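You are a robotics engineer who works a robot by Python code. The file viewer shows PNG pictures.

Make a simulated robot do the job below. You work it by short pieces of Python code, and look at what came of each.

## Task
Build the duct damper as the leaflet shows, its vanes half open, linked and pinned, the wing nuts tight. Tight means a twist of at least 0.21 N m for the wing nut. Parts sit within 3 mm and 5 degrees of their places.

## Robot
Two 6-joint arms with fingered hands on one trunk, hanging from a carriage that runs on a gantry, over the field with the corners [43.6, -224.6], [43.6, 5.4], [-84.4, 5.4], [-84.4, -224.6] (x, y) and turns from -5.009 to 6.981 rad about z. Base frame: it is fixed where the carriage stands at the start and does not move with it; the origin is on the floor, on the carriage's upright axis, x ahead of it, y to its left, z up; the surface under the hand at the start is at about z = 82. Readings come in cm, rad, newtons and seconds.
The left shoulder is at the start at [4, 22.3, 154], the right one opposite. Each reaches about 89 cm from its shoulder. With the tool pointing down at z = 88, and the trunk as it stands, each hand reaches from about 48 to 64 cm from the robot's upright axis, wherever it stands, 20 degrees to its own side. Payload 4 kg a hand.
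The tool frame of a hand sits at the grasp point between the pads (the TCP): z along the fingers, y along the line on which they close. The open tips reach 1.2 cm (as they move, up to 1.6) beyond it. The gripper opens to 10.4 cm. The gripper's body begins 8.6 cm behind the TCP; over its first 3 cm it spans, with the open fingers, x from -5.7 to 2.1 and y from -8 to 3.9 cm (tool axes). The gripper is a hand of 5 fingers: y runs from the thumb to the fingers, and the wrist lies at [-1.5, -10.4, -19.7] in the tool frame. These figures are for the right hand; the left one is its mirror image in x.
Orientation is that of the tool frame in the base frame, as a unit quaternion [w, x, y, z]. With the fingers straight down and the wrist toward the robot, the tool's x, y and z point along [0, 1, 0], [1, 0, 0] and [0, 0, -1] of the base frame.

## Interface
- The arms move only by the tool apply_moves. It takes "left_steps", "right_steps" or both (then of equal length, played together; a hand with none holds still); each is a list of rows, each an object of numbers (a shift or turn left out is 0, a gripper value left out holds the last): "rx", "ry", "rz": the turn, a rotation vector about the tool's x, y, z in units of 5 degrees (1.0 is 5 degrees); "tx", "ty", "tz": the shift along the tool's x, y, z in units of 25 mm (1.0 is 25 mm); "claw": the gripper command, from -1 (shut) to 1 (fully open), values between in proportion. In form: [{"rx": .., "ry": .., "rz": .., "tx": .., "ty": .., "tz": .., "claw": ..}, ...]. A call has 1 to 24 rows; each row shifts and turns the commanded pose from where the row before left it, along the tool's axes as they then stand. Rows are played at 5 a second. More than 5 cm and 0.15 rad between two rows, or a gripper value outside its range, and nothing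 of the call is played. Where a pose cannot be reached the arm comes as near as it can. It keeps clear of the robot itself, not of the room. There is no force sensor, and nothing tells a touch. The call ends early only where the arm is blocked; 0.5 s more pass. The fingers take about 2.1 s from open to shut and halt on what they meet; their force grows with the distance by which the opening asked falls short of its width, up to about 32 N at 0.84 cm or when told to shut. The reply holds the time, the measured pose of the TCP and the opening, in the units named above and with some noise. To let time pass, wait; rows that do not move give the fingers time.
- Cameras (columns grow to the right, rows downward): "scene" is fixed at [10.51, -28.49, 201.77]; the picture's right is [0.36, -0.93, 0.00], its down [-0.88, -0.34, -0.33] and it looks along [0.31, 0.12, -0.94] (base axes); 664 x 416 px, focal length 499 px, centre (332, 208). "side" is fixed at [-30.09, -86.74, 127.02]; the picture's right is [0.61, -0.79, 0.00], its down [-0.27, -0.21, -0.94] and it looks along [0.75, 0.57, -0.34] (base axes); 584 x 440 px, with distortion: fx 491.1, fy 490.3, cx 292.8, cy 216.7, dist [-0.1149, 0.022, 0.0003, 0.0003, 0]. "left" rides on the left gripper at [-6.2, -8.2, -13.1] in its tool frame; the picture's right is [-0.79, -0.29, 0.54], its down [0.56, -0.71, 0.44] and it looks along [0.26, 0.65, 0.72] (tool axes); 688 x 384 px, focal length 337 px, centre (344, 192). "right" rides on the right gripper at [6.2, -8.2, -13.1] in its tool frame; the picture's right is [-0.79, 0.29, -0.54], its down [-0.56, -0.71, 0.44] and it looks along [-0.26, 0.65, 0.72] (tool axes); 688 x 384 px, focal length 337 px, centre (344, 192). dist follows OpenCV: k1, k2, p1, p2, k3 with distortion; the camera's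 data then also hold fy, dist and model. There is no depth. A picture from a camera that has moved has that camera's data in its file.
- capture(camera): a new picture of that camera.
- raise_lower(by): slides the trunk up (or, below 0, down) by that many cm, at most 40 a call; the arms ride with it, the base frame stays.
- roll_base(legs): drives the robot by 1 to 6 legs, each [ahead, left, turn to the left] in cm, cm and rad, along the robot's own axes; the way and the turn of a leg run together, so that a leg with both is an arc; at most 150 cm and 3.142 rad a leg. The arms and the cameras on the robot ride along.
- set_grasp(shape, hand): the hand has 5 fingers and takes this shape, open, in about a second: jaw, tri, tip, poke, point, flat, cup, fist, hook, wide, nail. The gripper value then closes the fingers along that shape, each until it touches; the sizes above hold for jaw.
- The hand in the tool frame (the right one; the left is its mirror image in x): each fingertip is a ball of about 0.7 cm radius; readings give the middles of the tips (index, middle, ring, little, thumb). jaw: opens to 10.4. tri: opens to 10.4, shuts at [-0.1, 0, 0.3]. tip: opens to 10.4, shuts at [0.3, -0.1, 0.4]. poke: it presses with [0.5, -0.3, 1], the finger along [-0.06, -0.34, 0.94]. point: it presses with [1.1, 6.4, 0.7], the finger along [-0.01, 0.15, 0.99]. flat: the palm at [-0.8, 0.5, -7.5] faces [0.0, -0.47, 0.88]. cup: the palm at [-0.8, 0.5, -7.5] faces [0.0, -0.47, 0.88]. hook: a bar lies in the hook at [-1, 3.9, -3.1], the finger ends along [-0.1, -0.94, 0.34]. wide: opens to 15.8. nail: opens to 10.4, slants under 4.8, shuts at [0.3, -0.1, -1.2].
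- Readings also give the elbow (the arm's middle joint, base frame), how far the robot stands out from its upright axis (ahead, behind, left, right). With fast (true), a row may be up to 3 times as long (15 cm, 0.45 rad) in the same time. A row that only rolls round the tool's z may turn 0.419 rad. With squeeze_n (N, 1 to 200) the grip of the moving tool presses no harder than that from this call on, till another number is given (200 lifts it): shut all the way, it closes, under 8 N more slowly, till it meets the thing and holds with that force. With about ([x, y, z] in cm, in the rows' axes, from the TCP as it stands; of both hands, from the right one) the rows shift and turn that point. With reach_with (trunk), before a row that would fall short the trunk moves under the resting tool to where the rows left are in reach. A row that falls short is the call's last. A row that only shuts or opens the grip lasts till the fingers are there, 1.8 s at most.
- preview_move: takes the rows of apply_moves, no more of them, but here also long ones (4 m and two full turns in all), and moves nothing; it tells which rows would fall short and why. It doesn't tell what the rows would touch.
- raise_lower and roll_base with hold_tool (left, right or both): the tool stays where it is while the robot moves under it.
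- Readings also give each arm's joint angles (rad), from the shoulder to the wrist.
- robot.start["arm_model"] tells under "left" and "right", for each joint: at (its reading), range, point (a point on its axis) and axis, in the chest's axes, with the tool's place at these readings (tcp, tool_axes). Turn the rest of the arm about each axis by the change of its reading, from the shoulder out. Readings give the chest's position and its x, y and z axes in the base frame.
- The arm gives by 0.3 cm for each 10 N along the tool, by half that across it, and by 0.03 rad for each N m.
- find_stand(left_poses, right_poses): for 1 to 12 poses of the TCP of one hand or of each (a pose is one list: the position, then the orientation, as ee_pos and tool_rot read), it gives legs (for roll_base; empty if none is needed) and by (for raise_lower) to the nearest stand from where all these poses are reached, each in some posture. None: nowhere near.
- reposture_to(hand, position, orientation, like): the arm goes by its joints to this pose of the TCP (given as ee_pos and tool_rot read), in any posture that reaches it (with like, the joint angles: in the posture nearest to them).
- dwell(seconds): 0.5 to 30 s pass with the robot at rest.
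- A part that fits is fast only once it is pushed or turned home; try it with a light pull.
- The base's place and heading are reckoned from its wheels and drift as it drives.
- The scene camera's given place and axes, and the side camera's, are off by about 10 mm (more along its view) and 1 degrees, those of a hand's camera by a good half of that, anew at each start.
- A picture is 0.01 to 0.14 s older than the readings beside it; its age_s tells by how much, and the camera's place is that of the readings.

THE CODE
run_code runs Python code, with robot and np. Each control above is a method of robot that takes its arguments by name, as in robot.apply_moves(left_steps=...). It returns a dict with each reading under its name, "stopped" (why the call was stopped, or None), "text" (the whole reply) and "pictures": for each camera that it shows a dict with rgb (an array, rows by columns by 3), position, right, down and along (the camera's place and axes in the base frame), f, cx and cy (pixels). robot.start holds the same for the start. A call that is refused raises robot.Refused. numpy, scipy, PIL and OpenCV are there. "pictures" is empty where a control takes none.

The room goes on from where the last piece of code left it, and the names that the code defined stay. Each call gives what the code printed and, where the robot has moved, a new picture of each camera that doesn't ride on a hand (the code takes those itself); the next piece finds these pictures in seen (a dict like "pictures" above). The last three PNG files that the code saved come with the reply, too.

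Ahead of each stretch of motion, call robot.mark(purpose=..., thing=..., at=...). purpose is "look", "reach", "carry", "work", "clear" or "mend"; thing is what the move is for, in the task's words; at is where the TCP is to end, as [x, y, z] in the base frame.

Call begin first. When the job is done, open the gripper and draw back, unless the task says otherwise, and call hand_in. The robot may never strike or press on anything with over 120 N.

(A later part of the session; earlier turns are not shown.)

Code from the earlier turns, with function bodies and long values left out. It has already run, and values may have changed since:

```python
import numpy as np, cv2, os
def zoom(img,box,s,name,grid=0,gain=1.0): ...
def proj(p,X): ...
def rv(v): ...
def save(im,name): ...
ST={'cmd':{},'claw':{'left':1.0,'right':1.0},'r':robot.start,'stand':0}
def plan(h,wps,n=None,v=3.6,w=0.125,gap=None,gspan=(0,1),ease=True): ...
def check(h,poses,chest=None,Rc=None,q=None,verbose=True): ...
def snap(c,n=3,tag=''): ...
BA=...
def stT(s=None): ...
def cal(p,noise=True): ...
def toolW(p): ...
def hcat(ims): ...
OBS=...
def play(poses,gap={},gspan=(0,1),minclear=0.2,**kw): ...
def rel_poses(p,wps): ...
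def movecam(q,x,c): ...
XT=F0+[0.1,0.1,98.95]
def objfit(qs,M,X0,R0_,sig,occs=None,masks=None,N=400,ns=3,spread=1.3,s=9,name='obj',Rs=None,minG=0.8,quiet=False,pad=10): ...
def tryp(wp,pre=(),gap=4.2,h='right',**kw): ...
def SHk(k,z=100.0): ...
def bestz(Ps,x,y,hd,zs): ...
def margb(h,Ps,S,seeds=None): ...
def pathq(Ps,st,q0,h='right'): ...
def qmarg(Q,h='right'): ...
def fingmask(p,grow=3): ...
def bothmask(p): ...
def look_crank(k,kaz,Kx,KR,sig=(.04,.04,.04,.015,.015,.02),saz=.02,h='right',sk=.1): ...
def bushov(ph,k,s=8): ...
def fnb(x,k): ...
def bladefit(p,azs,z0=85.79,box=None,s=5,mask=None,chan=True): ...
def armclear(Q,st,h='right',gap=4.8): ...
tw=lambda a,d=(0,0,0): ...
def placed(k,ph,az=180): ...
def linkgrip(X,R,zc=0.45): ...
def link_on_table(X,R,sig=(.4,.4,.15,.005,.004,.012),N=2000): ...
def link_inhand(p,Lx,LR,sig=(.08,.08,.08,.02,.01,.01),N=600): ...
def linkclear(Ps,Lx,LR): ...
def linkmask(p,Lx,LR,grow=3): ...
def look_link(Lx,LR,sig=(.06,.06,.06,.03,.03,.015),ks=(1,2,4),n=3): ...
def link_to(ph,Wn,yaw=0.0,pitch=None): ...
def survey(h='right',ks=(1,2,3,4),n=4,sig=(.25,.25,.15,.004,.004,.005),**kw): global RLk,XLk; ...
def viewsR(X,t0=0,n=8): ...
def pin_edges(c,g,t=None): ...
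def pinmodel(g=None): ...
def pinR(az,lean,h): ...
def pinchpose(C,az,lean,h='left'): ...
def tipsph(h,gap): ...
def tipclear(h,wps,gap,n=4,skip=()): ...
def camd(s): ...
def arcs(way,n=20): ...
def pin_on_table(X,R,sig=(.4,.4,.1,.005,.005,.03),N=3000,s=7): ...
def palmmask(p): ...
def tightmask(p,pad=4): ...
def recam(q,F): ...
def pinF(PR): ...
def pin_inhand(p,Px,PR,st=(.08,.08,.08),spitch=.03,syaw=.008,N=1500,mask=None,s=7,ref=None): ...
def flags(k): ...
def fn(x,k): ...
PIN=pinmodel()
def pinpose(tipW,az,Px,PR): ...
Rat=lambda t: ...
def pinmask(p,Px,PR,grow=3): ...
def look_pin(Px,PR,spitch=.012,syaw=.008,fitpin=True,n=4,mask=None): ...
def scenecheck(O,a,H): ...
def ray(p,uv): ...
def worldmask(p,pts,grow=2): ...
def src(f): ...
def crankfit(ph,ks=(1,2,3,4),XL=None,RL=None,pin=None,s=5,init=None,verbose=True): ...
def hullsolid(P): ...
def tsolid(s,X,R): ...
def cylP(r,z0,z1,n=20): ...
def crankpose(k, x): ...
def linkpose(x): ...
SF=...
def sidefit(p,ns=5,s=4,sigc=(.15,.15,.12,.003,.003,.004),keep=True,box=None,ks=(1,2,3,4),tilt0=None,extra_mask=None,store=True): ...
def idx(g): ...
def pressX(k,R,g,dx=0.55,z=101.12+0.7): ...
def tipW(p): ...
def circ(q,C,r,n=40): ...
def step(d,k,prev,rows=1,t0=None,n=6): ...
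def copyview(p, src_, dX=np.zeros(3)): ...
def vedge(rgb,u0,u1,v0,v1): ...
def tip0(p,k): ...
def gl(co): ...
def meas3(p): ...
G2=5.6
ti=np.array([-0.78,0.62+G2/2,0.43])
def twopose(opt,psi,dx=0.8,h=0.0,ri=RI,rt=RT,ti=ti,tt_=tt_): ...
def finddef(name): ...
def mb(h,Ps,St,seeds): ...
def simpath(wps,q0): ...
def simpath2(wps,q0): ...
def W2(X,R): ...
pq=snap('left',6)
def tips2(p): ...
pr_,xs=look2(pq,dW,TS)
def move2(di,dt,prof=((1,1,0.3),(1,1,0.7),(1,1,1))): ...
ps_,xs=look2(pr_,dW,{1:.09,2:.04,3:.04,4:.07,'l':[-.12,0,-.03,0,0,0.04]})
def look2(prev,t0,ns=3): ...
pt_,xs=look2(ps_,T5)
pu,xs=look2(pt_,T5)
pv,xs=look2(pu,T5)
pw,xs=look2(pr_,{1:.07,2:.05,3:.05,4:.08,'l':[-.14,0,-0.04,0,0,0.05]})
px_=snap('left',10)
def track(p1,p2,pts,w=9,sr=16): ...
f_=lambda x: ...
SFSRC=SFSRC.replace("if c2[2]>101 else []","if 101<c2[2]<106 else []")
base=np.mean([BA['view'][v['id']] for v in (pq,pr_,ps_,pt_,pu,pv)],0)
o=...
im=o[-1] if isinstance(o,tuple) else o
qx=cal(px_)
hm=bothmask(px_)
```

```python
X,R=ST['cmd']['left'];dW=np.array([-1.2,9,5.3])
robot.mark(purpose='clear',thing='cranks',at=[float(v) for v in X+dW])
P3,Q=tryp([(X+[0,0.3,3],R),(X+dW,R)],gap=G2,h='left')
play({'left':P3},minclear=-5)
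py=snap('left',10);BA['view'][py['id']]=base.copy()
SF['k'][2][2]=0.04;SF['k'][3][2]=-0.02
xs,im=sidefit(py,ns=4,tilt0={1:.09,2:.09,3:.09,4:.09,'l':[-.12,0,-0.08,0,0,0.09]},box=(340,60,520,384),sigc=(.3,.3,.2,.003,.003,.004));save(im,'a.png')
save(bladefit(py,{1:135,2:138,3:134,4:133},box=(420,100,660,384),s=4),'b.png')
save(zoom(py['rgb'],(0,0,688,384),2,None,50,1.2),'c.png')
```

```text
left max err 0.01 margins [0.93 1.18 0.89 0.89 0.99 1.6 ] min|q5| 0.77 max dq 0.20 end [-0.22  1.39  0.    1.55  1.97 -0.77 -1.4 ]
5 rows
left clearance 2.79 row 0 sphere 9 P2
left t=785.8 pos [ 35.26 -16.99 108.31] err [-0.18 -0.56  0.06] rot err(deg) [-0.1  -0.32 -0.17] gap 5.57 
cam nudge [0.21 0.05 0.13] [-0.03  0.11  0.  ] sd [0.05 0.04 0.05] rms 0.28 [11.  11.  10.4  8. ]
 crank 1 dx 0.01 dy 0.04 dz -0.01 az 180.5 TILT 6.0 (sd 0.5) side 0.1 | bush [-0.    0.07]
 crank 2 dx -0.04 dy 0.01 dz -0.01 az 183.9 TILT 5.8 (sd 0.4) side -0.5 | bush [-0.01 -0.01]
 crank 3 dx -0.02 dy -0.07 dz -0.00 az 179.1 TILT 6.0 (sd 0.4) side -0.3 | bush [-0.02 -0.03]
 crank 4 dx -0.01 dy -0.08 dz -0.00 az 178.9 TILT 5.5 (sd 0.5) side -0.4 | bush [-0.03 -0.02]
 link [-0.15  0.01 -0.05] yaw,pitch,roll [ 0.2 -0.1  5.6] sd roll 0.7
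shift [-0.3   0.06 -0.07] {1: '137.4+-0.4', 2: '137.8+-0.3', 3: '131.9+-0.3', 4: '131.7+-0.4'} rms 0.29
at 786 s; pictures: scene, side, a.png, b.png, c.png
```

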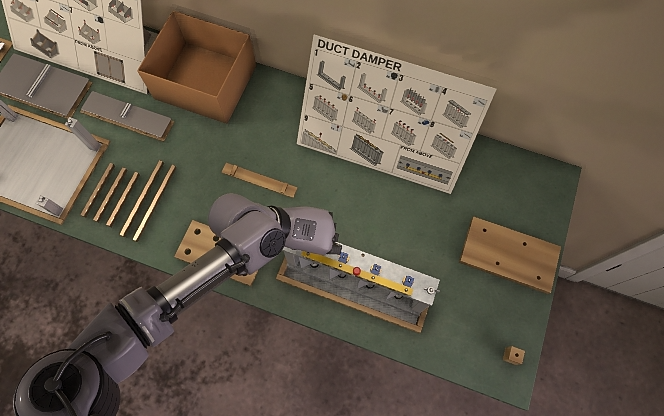

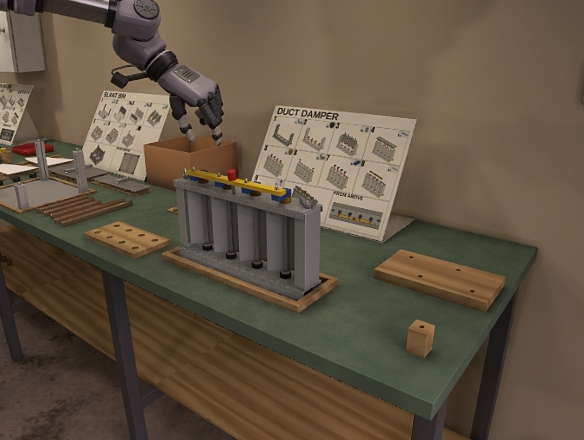

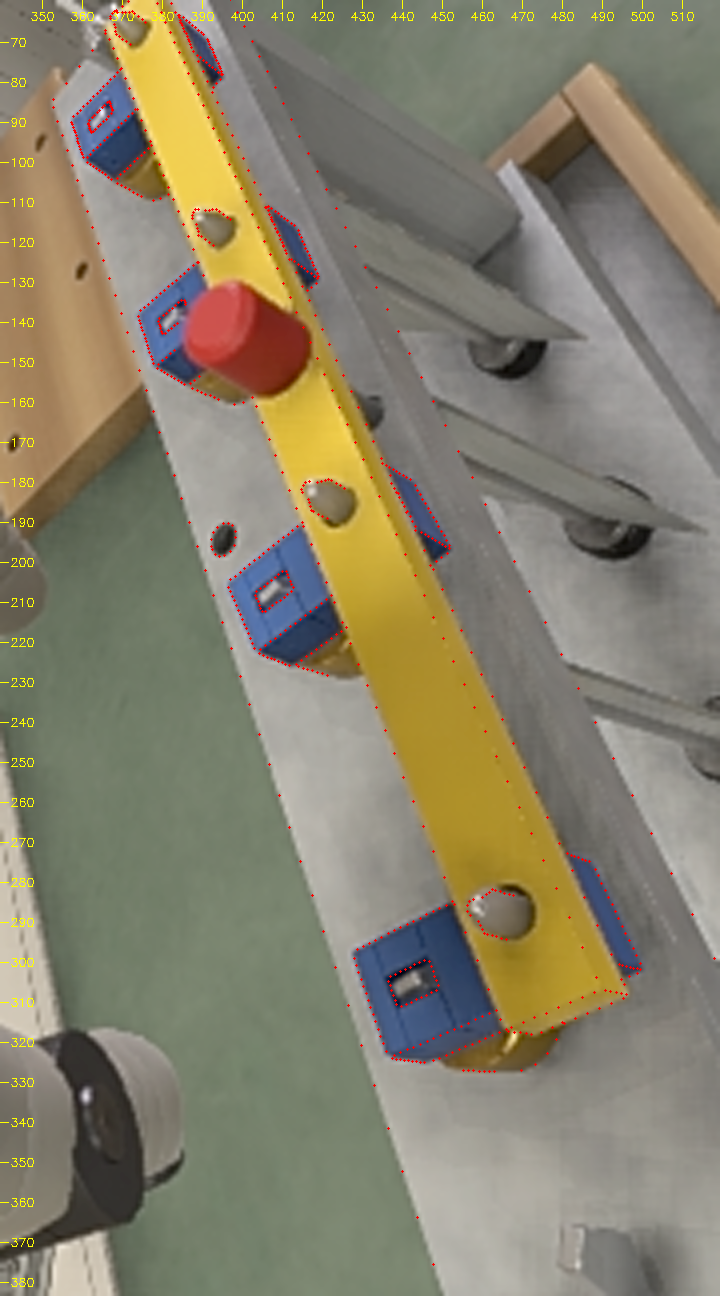

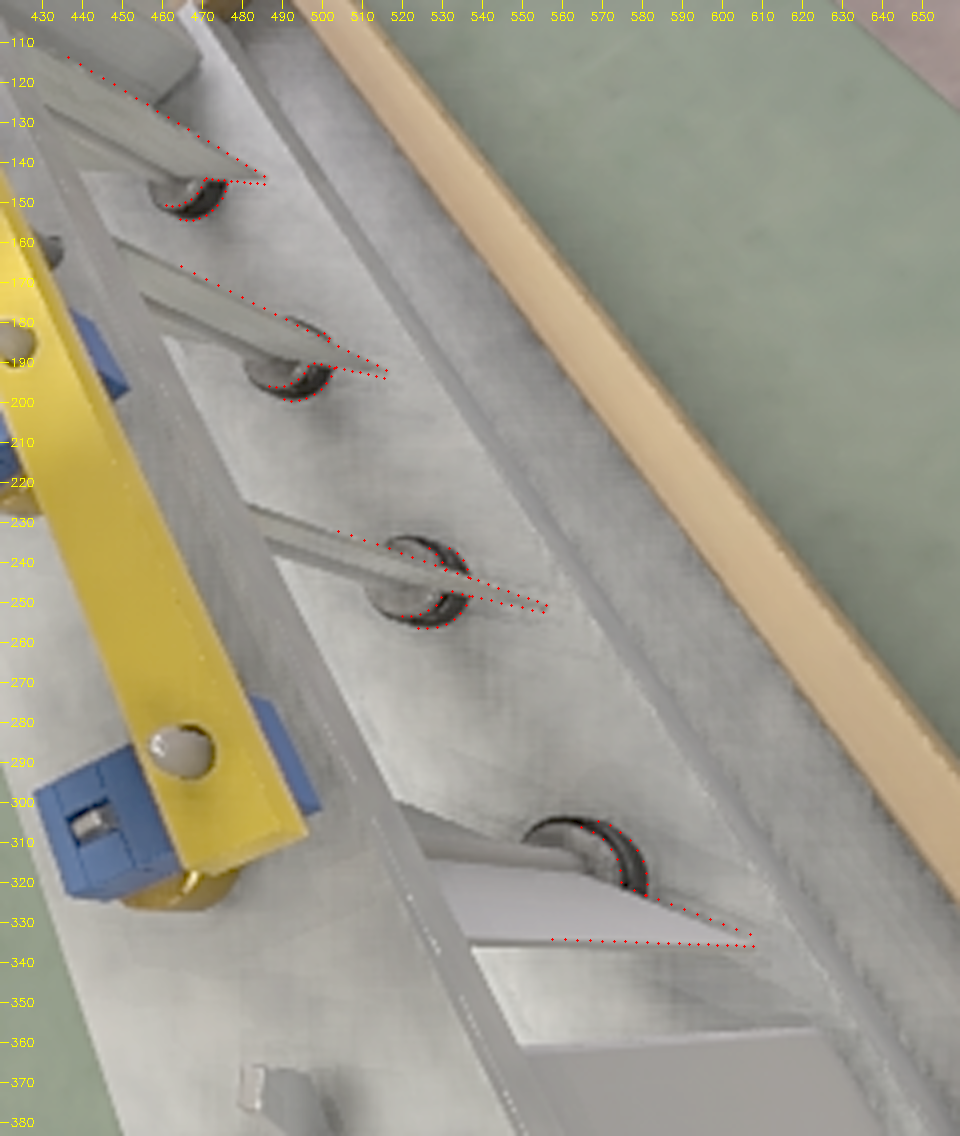

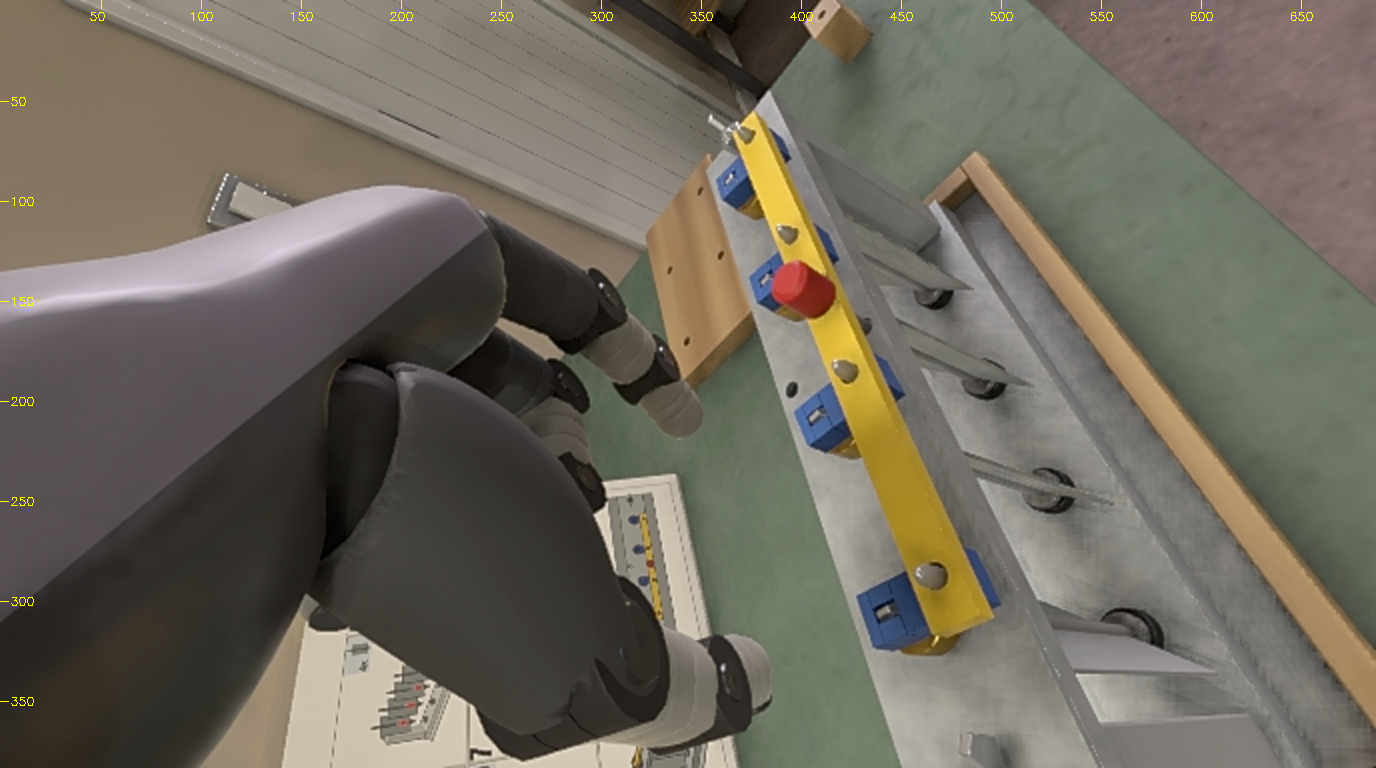

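```python
def pinfit(p):
    q=cal(p);XL,RL=linkpose(np.array([-.15,0,-.07,0,0,.095]))
    m_=worldmask(p,np.array([XL+RL@[x,y,z] for x in(-3,3) for y in(-.71,.71) for z in(0,.8)]),1)
    hd=worldmask(p,np.array([[33.1+x,-25.96+y,z] for x in(-1,1) for y in(-1,1) for z in(101.7,103.9)]),2)
    M_=dict(PIN);M_['c']=np.array([0,0,0.75]);tr=np.array([np.r_[XL+RL@[x,y,z],0.42] for x in np.arange(-3,3,0.3) for y in(-.35,0,.35) for z in(0.3,0.42)]+[np.r_[XT+[-2.1+x,y,-.45],0.45] for x in np.arange(-.6,.7,.3) for y in np.arange(-.9,1,.3)])
    X,R,im=objfit([q],M_,np.array([33.12,-25.96,101.85]),rv([0,-0.05,0]),(.12,.12,.05,.06,.06,1e-3),occs=[tr],N=1500,ns=4,s=6,quiet=True)
    a_=R[:,2];print('pin origin - nominal',X-[XT[0]-2.1,XT[1],101.92],'lean x %.1f y %.1f total %.1f'%(*np.degrees(a_[:2]),np.degrees(np.arccos(a_[2]))),'at channel',(X+a_*(98.95-X[2])/a_[2]-[XT[0]-2.1,XT[1],98.95])[:2]);return im
save(hcat([pinfit(v) for v in (pr_,px_,py)]),'a.png')
for psi in (10,15,20):
  for g in (1.6,2.2,3.0):
    _,R=twopose('B',psi);th=np.array([0,-(0.72+g/2),0.3]);X=SHk(2,101.0)+[0.6,0.795+0.65,0]-R@th
    print(psi,g,tipclear('left',[(X+[0,0.3,0],R),(X+[0,-0.2,0],R)],g,skip=(8,)))
```

```text
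pin origin - nominal [-0.25  0.06 -0.07] lean x -4.6 y -0.7 total 4.7 at channel [-0.01  0.1 ]
pin origin - nominal [-0.23  0.   -0.07] lean x -4.9 y -2.4 total 5.5 at channel [0.02 0.12]
pin origin - nominal [-0.22 -0.08 -0.06] lean x -5.6 y 0.9 total 5.7 at channel [ 0.06 -0.12]
10 1.6 [(0, -0.21, 'K2'), (1, 0.5, 'red'), (2, 0.52, 'red'), (9, 0.87, 'link')]
10 2.2 [(0, 0.39, 'K2'), (1, 0.56, 'red'), (2, 0.56, 'red'), (9, 0.87, 'link')]
10 3.0 [(2, 0.62, 'red'), (1, 0.64, 'red'), (9, 0.87, 'link'), (0, 1.04, 'link')]
15 1.6 [(0, -0.21, 'K2'), (2, 0.24, 'red'), (1, 0.36, 'red'), (9, 0.71, 'link')]
15 2.2 [(2, 0.28, 'red'), (0, 0.39, 'K2'), (1, 0.41, 'red'), (9, 0.72, 'link')]
15 3.0 [(2, 0.33, 'red'), (1, 0.49, 'red'), (9, 0.72, 'link'), (0, 1.05, 'link')]
20 1.6 [(0, -0.21, 'K2'), (2, -0.02, 'red'), (1, 0.22, 'red'), (9, 0.56, 'link')]
20 2.2 [(2, 0.01, 'red'), (1, 0.28, 'red'), (0, 0.38, 'B2'), (9, 0.56, 'link')]
20 3.0 [(2, 0.06, 'red'), (1, 0.35, 'red'), (9, 0.57, 'link'), (0, 1.06, 'link')]
at 786 s; pictures: a.png
```

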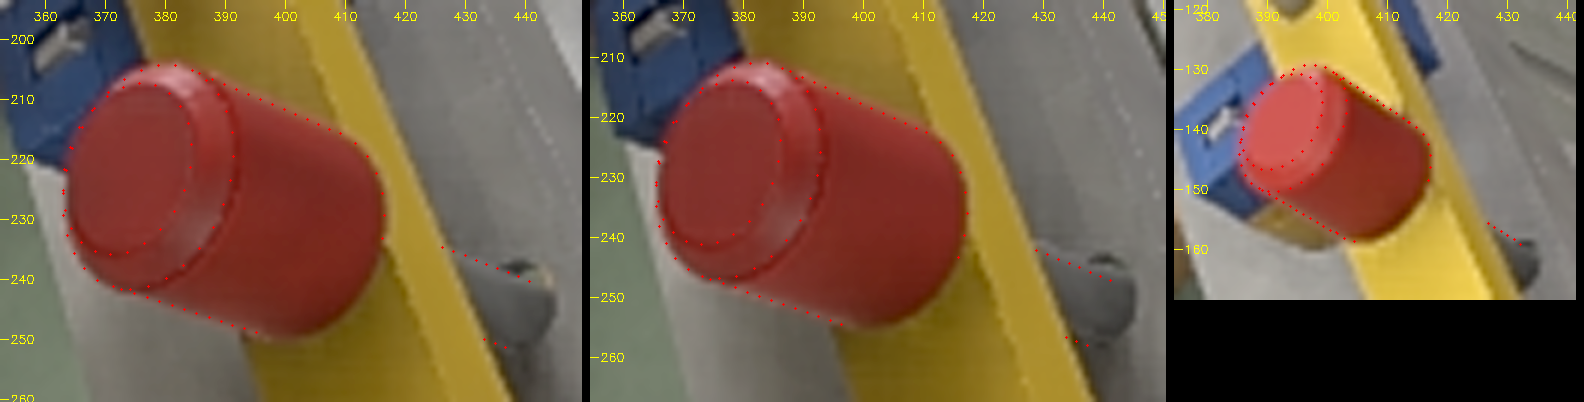

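```python
OBS['red']=(32.2,33.9,-26.8,-25.15,101.8,103.7)
Xy,Ry=toolW(py)
for yaw_,psi in ((8,20),(8,12),(0,12),(12,12)):
    _,R=twopose('B',psi);R=rv([0,0,np.radians(yaw_)])@R
    Xp=np.array([31.2,-25.97,102.55])-R@ti
    ww=[(Xy,Ry),(Xp+[0.6,1.5,4.5],R),(Xp+[0,0,1.5],R),(Xp,R)]
    print(yaw_,psi,tipclear('left',ww,G2),tipclear('left',[(Xp,R),(Xp+[1.3,0,0.1],R)],G2,skip=(0,)))
    tryp(rel_poses(py,ww[1:]),gap=G2,h='left')
```

```text
8 20 [(0, 0.31, 'red'), (1, 0.85, 'red'), (8, 1.58, 'link'), (6, 2.41, 'red')] [(1, -0.09, 'red'), (8, 0.47, 'link'), (2, 2.01, 'red'), (9, 2.03, 'link')]
left max err 0.53 margins [0.21 0.72 0.71 0.   1.42 1.13] min|q5| 0.14 max dq 1.64 end [-0.95  1.79  0.    1.8   1.24  0.16 -0.34]
5 rows
left clearance 0.11 row 4 sphere 4 red
8 12 [(0, 0.31, 'red'), (1, 0.65, 'red'), (8, 1.58, 'link'), (6, 2.23, 'red')] [(1, -0.06, 'red'), (8, 0.47, 'link'), (9, 1.98, 'link'), (2, 2.03, 'red')]
left max err 0.02 margins [0.79 1.08 0.76 0.9  1.21 1.7 ] min|q5| 0.62 max dq 0.22 end [-0.22  1.19  0.    1.72  1.57 -0.79 -0.98]
5 rows
left clearance 0.12 row 4 sphere 4 red
0 12 [(0, 0.32, 'red'), (8, 0.68, 'link'), (1, 0.74, 'red'), (9, 2.02, 'link')] [(1, -0.05, 'red'), (8, 0.05, 'link'), (9, 1.62, 'link'), (2, 2.05, 'red')]
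left max err 0.01 margins [0.94 1.19 0.86 0.93 1.04 1.66] min|q5| 0.80 max dq 0.12 end [-0.11  1.12  0.    1.63  1.63 -0.97 -1.19]
5 rows
left clearance -0.12 row 4 sphere 4 red
12 12 [(0, 0.3, 'red'), (1, 0.61, 'red'), (8, 2.04, 'link'), (6, 2.25, 'red')] [(1, -0.06, 'red'), (8, 0.86, 'link'), (2, 2.02, 'red'), (6, 2.25, 'red')]
left max err 0.01 margins [0.68 0.97 0.72 0.8  1.3  1.7 ] min|q5| 0.47 max dq 0.34 end [-0.28  1.21  0.    1.76  1.5  -0.71 -0.85]
5 rows
left clearance 0.17 row 4 sphere 5 red
at 786 s; pictures: none, as the robot has not moved
```

```python
_,R=twopose('B',12);RC=rv([0,0,np.radians(6)])@R
Xp=np.array([31.1,-25.97,102.6])-RC@ti
ww=[(Xp+[0.6,1.5,4.5],RC),(Xp+[-0.15,0,1.5],RC),(Xp,RC)]
print(tipclear('left',[(Xy,Ry)]+ww,G2))
wps=rel_poses(py,ww);P3,Q=tryp(wps,gap=G2,h='left',v=2.6)
robot.mark(purpose='mend',thing='red pin',at=[float(v) for v in wps[-1][0]+[1,0,0]])
play({'left':P3},minclear=-5)
pz=snap('left',8);BA['view'][pz['id']]=BA['view'][py['id']].copy()
save(zoom(pz['rgb'],(0,0,688,384),2,None,50,1.2),'c.png')
xs,im=sidefit(pz,ns=4,tilt0={1:.1,2:.1,3:.1,4:.1,'l':[-.15,0,-0.08,0,0,0.1]},box=(240,60,460,384),sigc=(.25,.25,.2,.003,.003,.004));save(im,'a.png')
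print(tipW(pz),pz['tips'][[0,4]])
```

```text
[(0, 0.41, 'red'), (1, 0.79, 'red'), (8, 1.46, 'link'), (6, 2.29, 'red')]
left max err 0.01 margins [0.83 1.13 0.78 0.9  1.18 1.67] min|q5| 0.69 max dq 0.16 end [-0.2   1.18  0.    1.7   1.6  -0.83 -1.03]
6 rows
left clearance 0.06 row 5 sphere 4 red
left clearance 0.07 row 5 sphere 4 red
left t=787.6 pos [ 31.05 -22.56 102.94] err [-0.15 -0.69 -0.05] rot err(deg) [ 0.04 -0.34 -0.38] gap 5.57 
cam nudge [-0.12  0.08 -0.01] [ 0.07  0.09 -0.13] sd [0.06 0.06 0.07] rms 0.28 [10.5 10.5 10.5  8.4]
 crank 1 dx 0.03 dy 0.05 dz -0.01 az 179.4 TILT 3.4 (sd 4.0) side -0.3 | bush [0. 0.]
 crank 2 dx -0.01 dy 0.05 dz -0.01 az 184.5 TILT 6.5 (sd 0.6) side -0.0 | bush [0. 0.]
 crank 3 dx -0.01 dy -0.03 dz -0.00 az 179.6 TILT 7.4 (sd 2.0) side -0.2 | bush [0. 0.]
 crank 4 dx 0.01 dy -0.08 dz 0.00 az 179.3 TILT 6.6 (sd 0.5) side -0.5 | bush [0. 0.]
 link [-0.13 -0.02 -0.08] yaw,pitch,roll [ 0.  -0.1  5. ] sd roll 0.8
[ 30.79 -26.03 102.5 ] [[-0.9   3.34  0.4 ]
 [ 0.02 -3.6   0.3 ]]
at 788 s; pictures: scene, side, c.png, a.png
```

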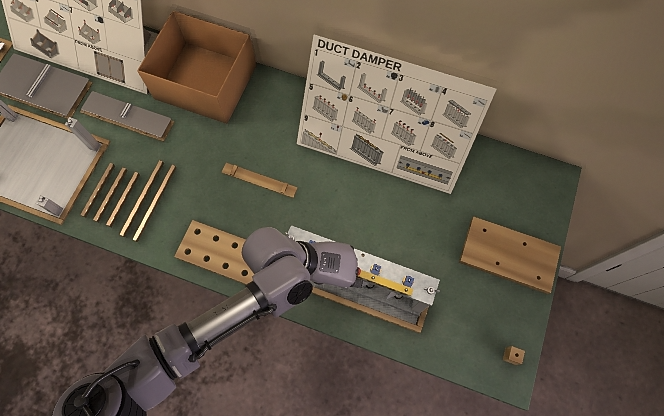

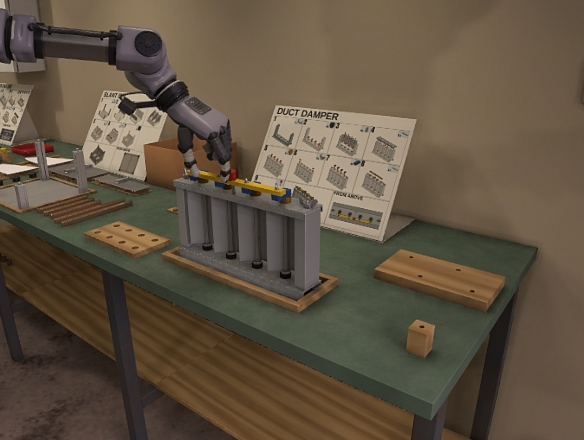

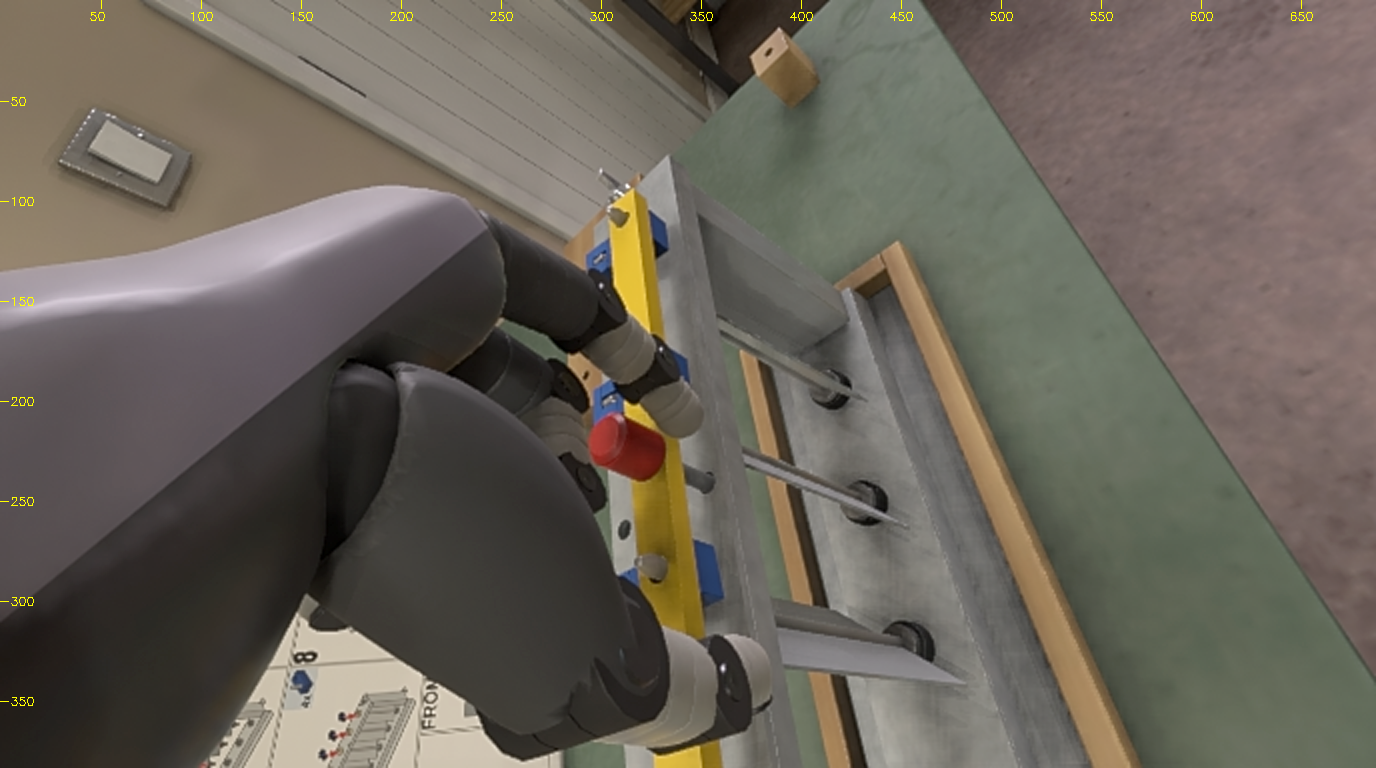

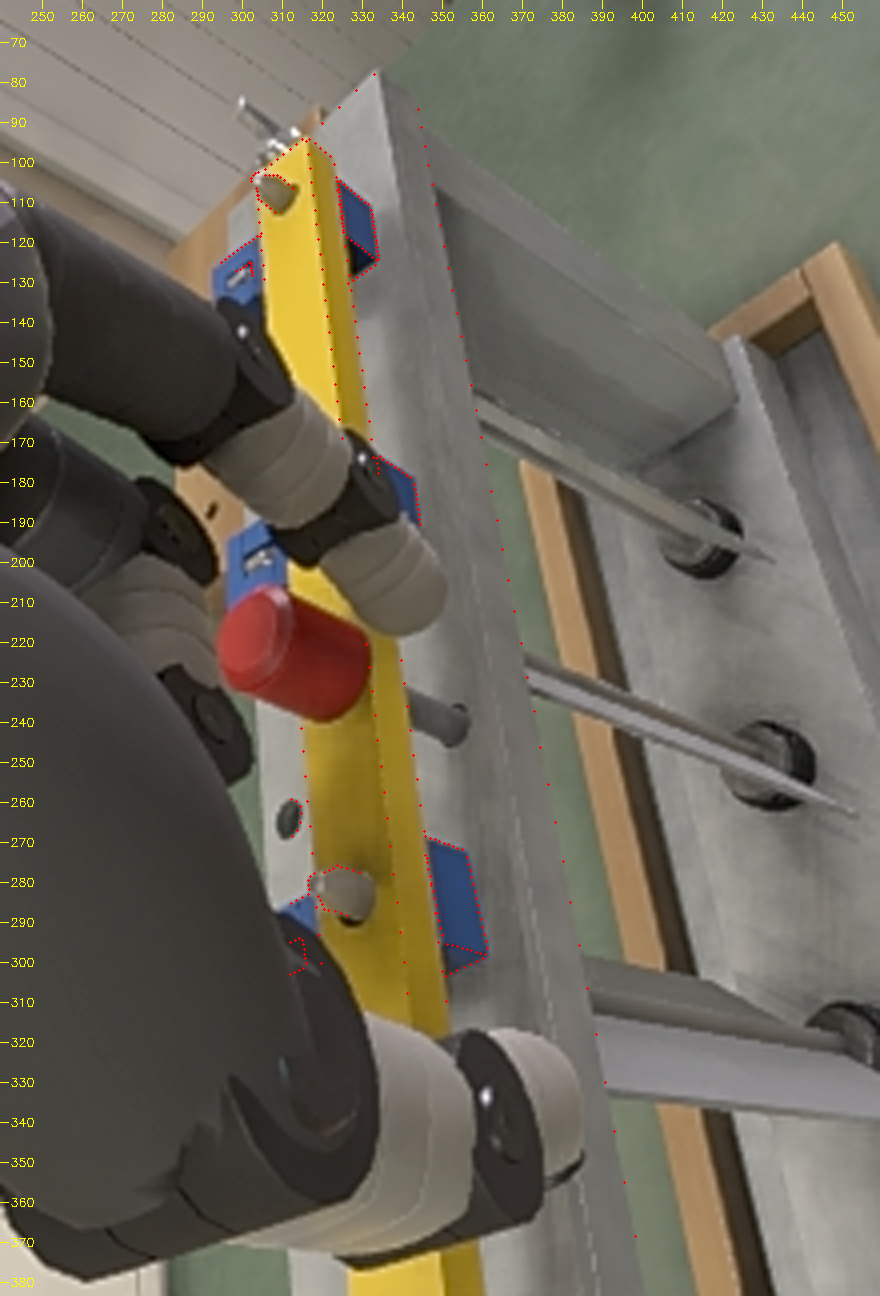

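```python
X,R=ST['cmd']['left'];A_,_=stT(ST['stand'])
seq=[[0.5,0.05,0.03],[0.9,0.06,0.05],[1.15,0.06,0.1],[1.35,0.06,0.15]]
play({'left':[(X+A_.T@np.array(d_),R) for d_ in seq]},minclear=-5)
pA1=snap('left',8);BA['view'][pA1['id']]=BA['view'][pz['id']].copy()
SF['pin']=np.array([33.4,-25.96,101.92]);SF['k'][2][2]=0.03
for k in(1,2,3,4): SF['k'][k][0]=0.04
xs,im=sidefit(pA1,ns=4,tilt0={1:.02,2:.02,3:.02,4:.02,'l':[0.05,0,-0.02,0,0,0.02]},box=(260,60,460,384),sigc=(.2,.2,.15,.003,.003,.004));save(im,'a.png')
print(tipW(pA1),pA1['tips'][[0,4]])
save(hcat([zoom(v['rgb'],(285,80,425,330),5,None,10,1.2) for v in(pz,pA1)]),'b.png')
```

```text
left clearance -0.09 row 3 sphere 0 red
left t=788.6 pos [ 32.39 -22.46 103.13] err [-0.16 -0.63 -0.01] rot err(deg) [-0.08 -0.24 -0.51] gap 5.63 
cam nudge [-0.05 -0.14 -0.04] [-0.   -0.11  0.01] sd [0.05 0.06 0.06] rms 0.30 [10.6 10.6 10.6  9.6]
 crank 1 dx 0.04 dy 0.05 dz -0.01 az 179.4 TILT 3.4 (sd 4.0) side -0.3 | bush [-0.  0.]
 crank 2 dx 0.07 dy 0.07 dz -0.01 az 183.8 TILT -1.0 (sd 0.4) side -0.1 | bush [0. 0.]
 crank 3 dx 0.06 dy -0.01 dz -0.00 az 179.6 TILT -1.3 (sd 0.6) side 0.1 | bush [-0. -0.]
 crank 4 dx 0.07 dy -0.10 dz 0.00 az 178.5 TILT -0.7 (sd 0.4) side -0.2 | bush [ 0.02 -0.  ]
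 link [ 0.1  -0.03  0.11] yaw,pitch,roll [-0.2 -0.1 -1.1] sd roll 0.6
[ 31.92 -25.97 102.78] [[-1.02  3.44  0.37]
 [ 0.02 -3.6   0.3 ]]
at 789 s; pictures: scene, side, a.png, b.png
```

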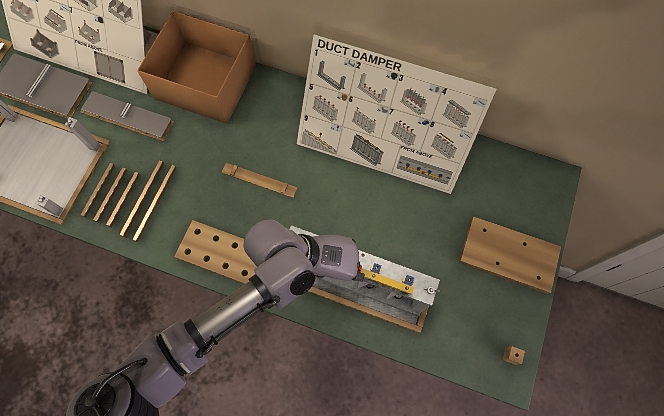

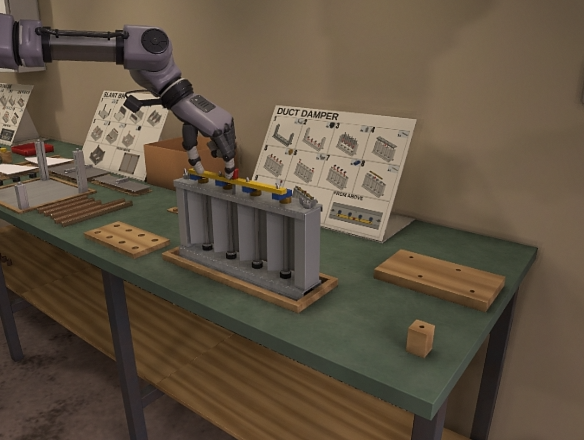

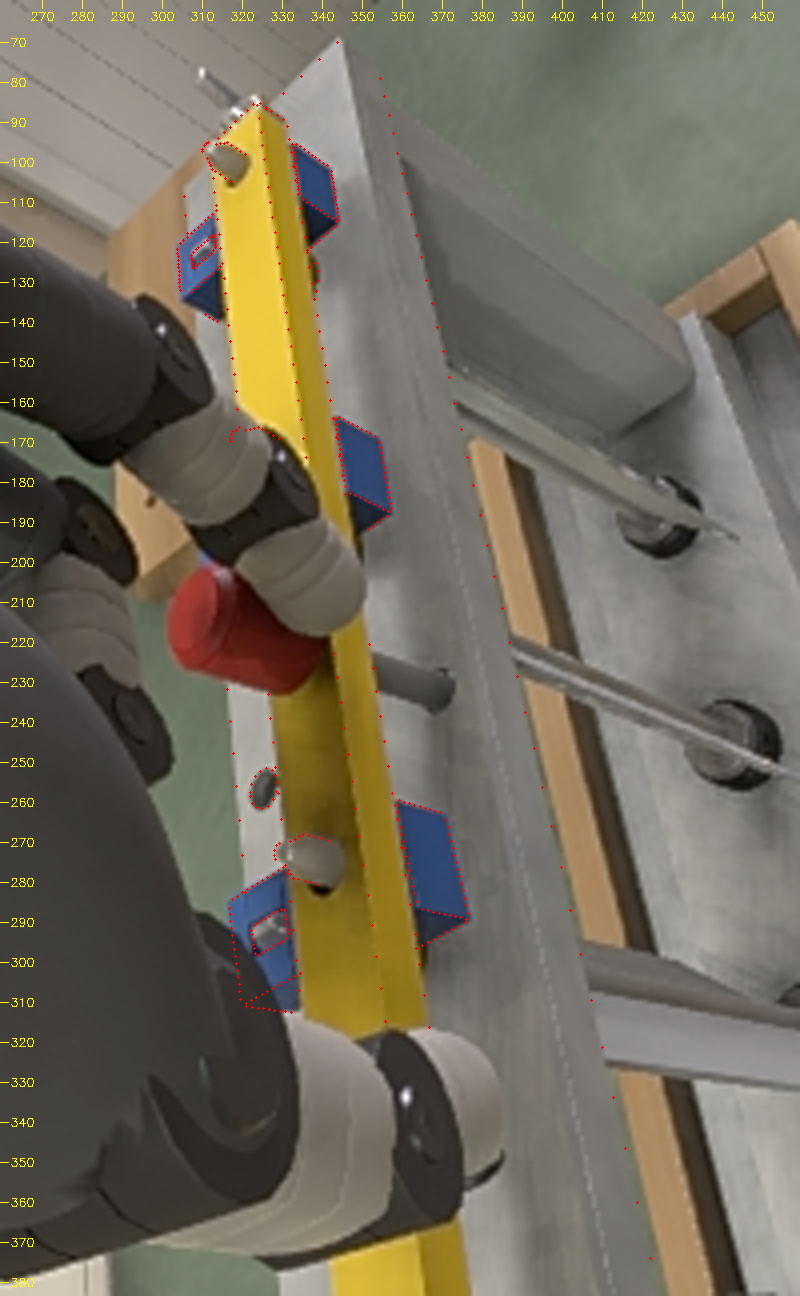

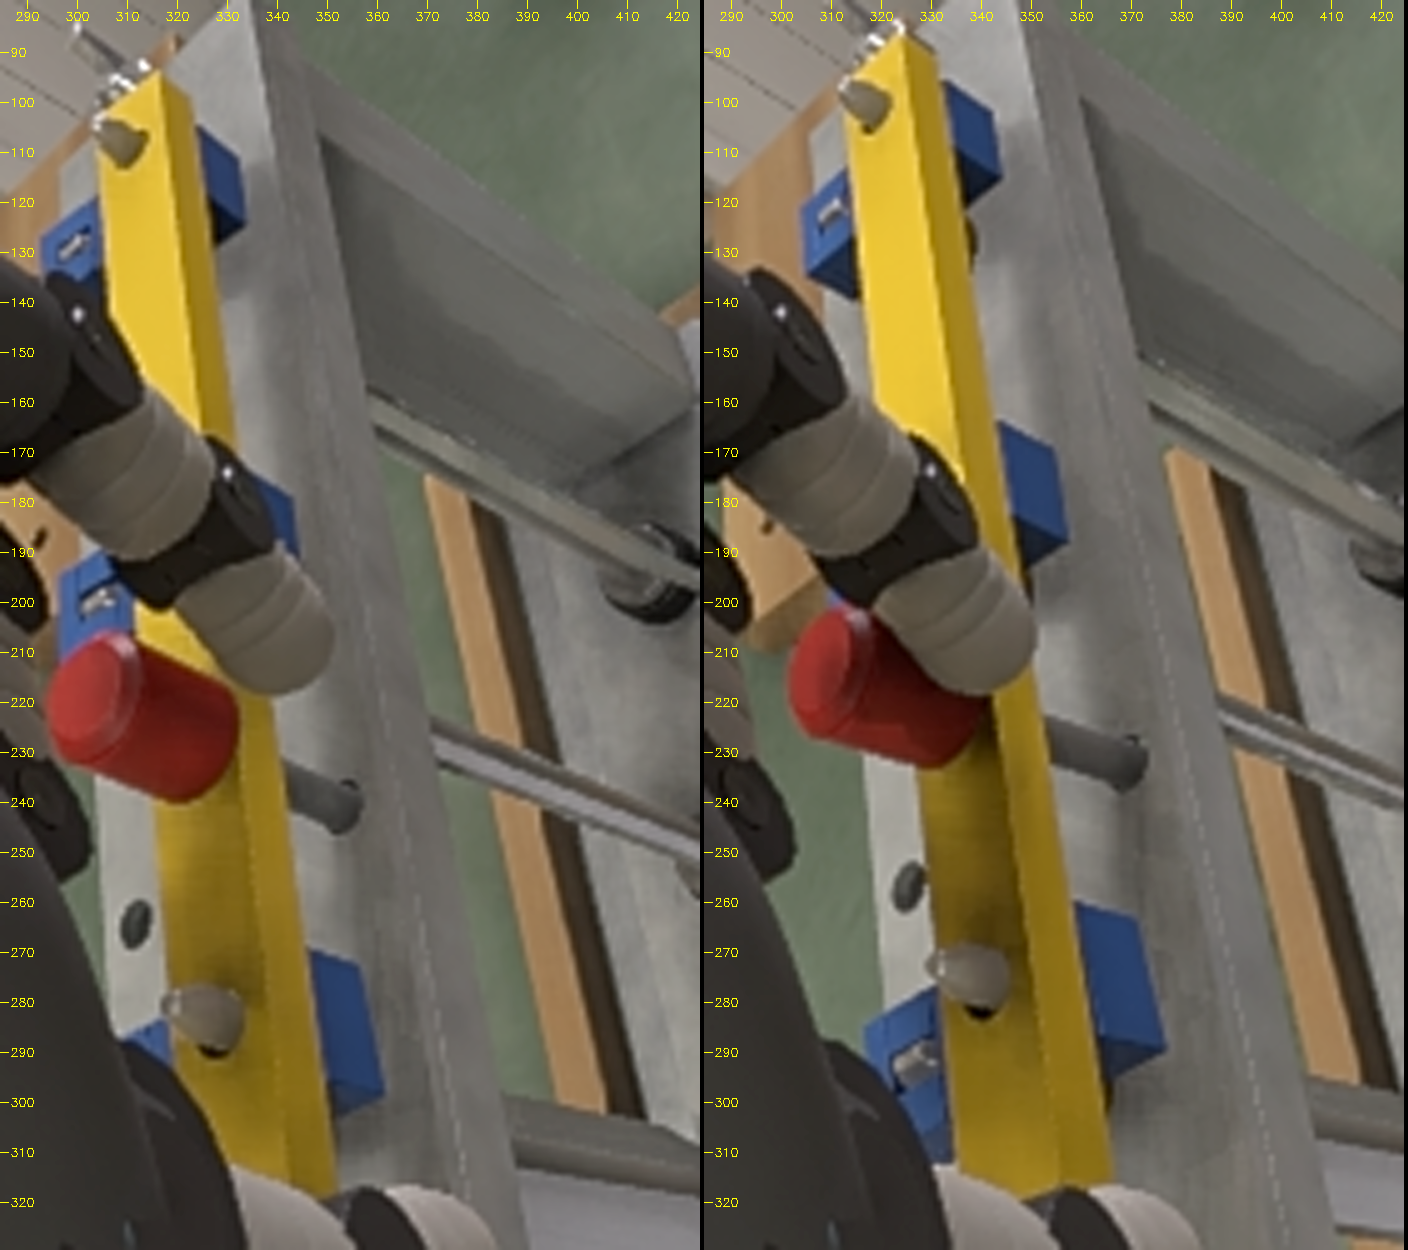

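```python
X,R=ST['cmd']['left'];A_,_=stT(ST['stand'])
seq=[[-0.15,0,-0.06],[-0.35,0,-0.14],[-0.6,0,-0.18],[-1.0,0,0.0],[-1.0,0,1.5],[-0.4,0,3.2]]
play({'left':[(X+A_.T@np.array(d_),R) for d_ in seq]},minclear=-5)
pA2=snap('left',10);BA['view'][pA2['id']]=BA['view'][pz['id']].copy()
SF['pin']=np.array([33.25,-25.96,101.86])
xs,im=sidefit(pA2,ns=4,tilt0={1:.1,2:.1,3:.1,4:.1,'l':[-0.05,0,-0.08,0,0,0.1]},box=(300,60,500,384),sigc=(.2,.2,.15,.003,.003,.004));save(im,'a.png')
save(pinfit(pA2),'b.png')
save(bladefit(pA2,{2:138,3:134,4:133},box=(380,120,600,384),s=4),'c.png')
bladefit(pz,{2:138,3:134,4:133});None
```

```text
left clearance -0.05 row 0 sphere 1 red
left t=790.3 pos [ 31.9  -22.3  106.29] err [-0.25 -0.48 -0.05] rot err(deg) [ 0.02 -0.22 -0.38] gap 5.63 
cam nudge [ 0.04 -0.01  0.13] [-0.02 -0.08 -0.  ] sd [0.06 0.06 0.06] rms 0.30 [11.3 11.3 11.3 11.3]
 crank 1 dx 0.04 dy 0.05 dz -0.01 az 179.4 TILT 3.4 (sd 4.0) side -0.3 | bush [-0. -0.]
 crank 2 dx 0.05 dy 0.05 dz -0.01 az 184.0 TILT 4.9 (sd 0.5) side 0.3 | bush [ 0. -0.]
 crank 3 dx 0.08 dy -0.05 dz -0.00 az 179.4 TILT 5.2 (sd 0.6) side -0.3 | bush [0. 0.]
 crank 4 dx 0.04 dy -0.09 dz 0.00 az 178.4 TILT 4.1 (sd 0.5) side -0.2 | bush [-0. -0.]
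 link [ 0.02 -0.01 -0.04] yaw,pitch,roll [ 0.1 -0.1  6.1] sd roll 0.7
pin origin - nominal [ 0.04 -0.05 -0.02] lean x -1.7 y -0.3 total 1.7 at channel [ 0.13 -0.04]
shift [-0.3   0.06 -0.06] {2: '138.3+-0.5', 3: '134.1+-0.4', 4: '132.3+-0.4'} rms 0.28
shift [-0.33  0.06 -0.07] {2: '141.1+-0.5', 3: '132.6+-0.3', 4: '132.6+-0.4'} rms 0.27
at 790 s; pictures: scene, side, a.png, b.png, c.png
```

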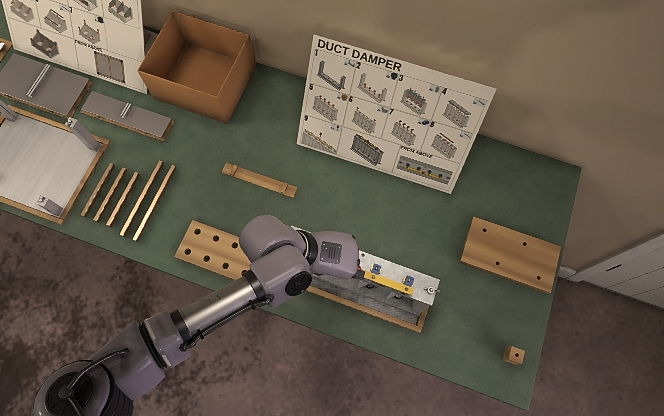

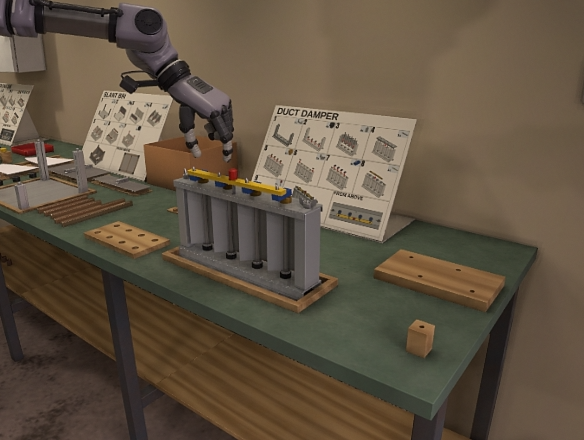

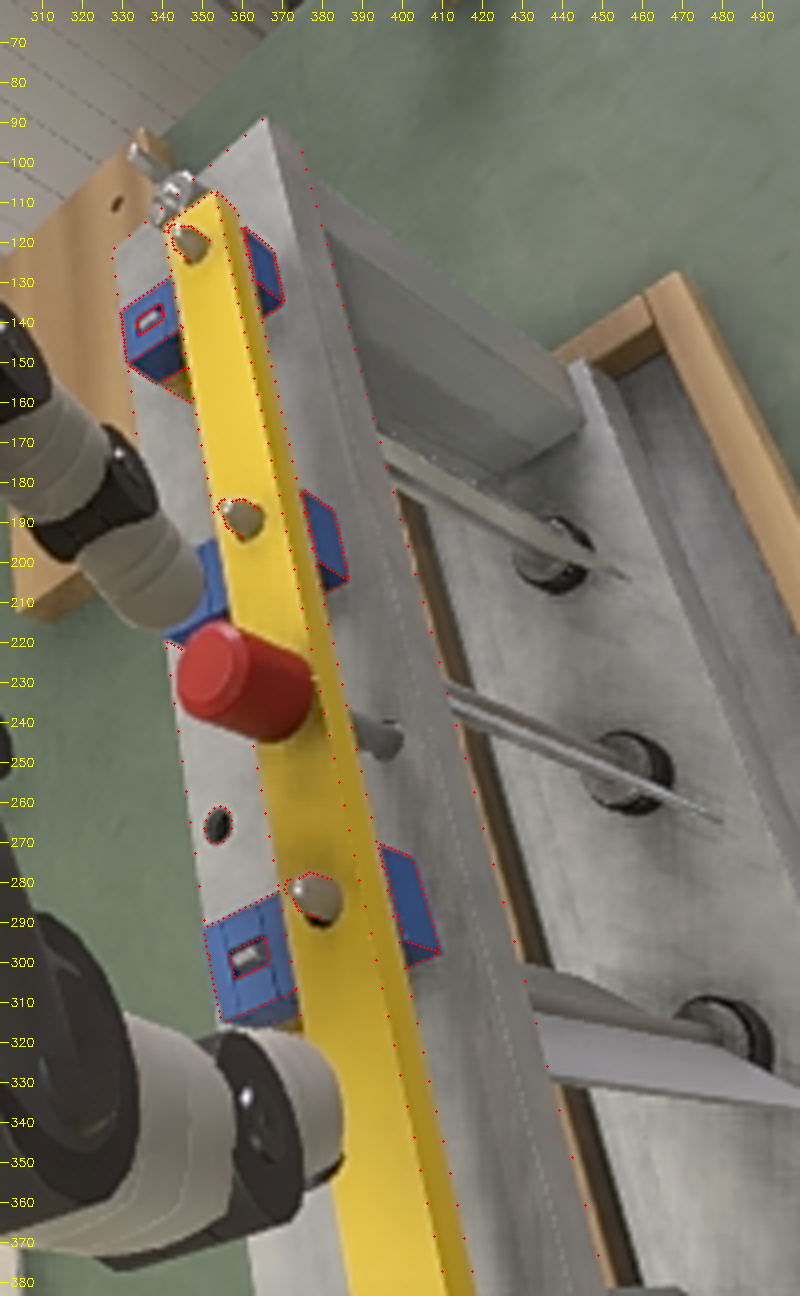

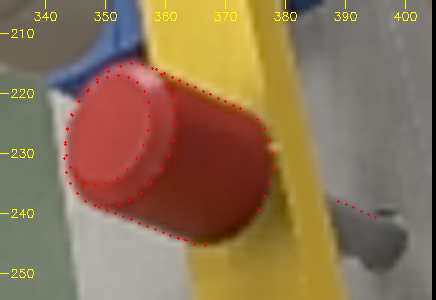

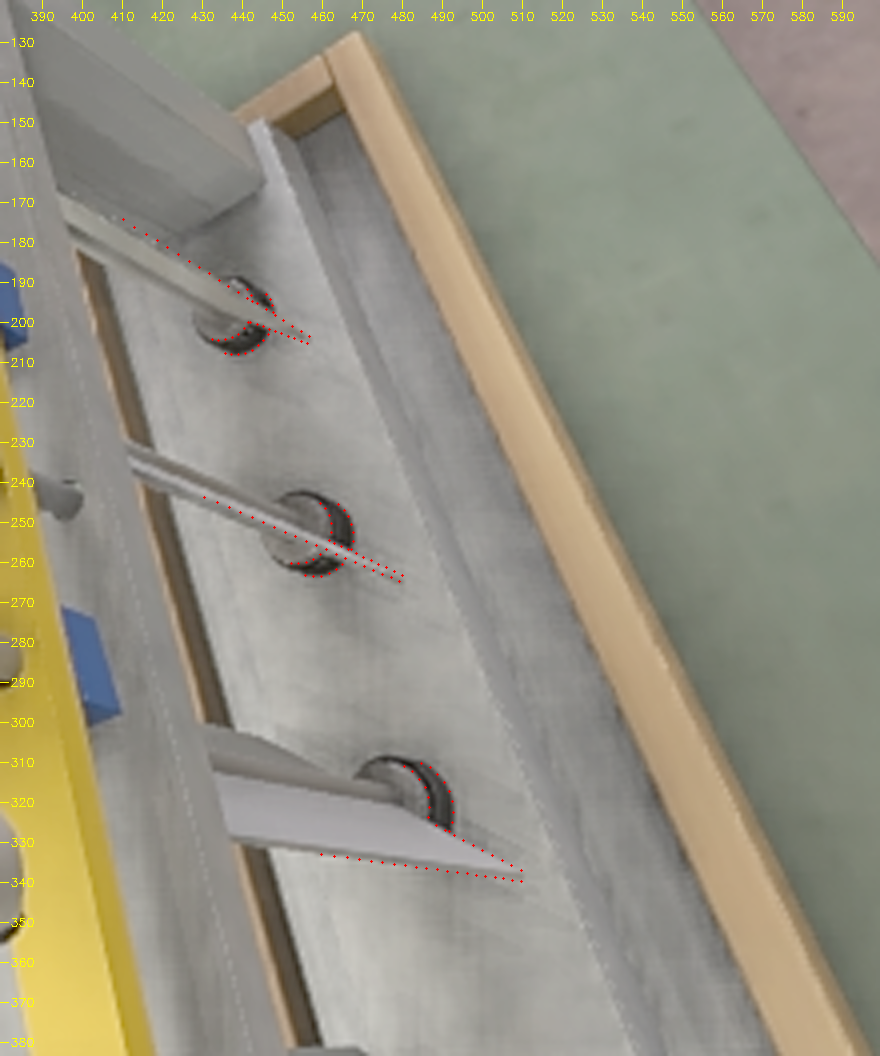

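```python
OBS['red']=(32.5,34.2,-26.8,-25.15,101.8,103.75);OBS['link']=(32.55,34.15,-37.8,-14.1,101,101.95)
for k in(1,2,3,4):
    y=SHk(k)[1];OBS['P%d'%k]=(32.85,33.75,y-.35,y+.35,101,102.85);OBS['K%d'%k]=(32.6,36.3,y-.85,y+.85,100,101.3)
G3=4.0;th=np.array([0,-(0.72+G3/2),0.3])
_,RD=twopose('B',8)
Xp=SHk(2,100.95)+[0.6,0.795+0.08+0.65+0.5,0]-RD@th
Xy,Ry=toolW(pA2)
ww=[(Xp+[-0.3,0.5,5.0],RD),(Xp+[0,0.4,1.5],RD),(Xp,RD)]
print(Xy,Xp,tipclear('left',[(Xy,Ry)]+ww[:1],5.0),tipclear('left',ww,G3),tipclear('left',[(Xp,RD),(Xp+[0,-0.8,0],RD)],G3,skip=(8,)))
wps=rel_poses(pA2,ww);P3,Q=tryp(wps,gap=G3,h='left',v=2.4)
```

```text
[ 31.85 -22.35 106.52] [ 36.28 -23.13 101.3 ] [(0, 1.47, 'red'), (1, 3.13, 'red'), (8, 3.31, 'link'), (9, 4.77, 'P1')] [(8, 0.41, 'K2'), (1, 0.59, 'red'), (2, 0.62, 'red'), (9, 0.78, 'link')] [(1, 0.59, 'red'), (2, 0.62, 'red'), (9, 0.78, 'link'), (0, 1.0, 'link')]
left max err 0.01 margins [1.09 1.26 0.86 1.24 0.7  1.7 ] min|q5| 0.98 max dq 0.23 end [ 0.28  0.86  0.    1.29  1.41 -1.3  -1.3 ]
6 rows
left clearance 0.55 row 5 sphere 2 red
at 790 s; pictures: none, as the robot has not moved
```

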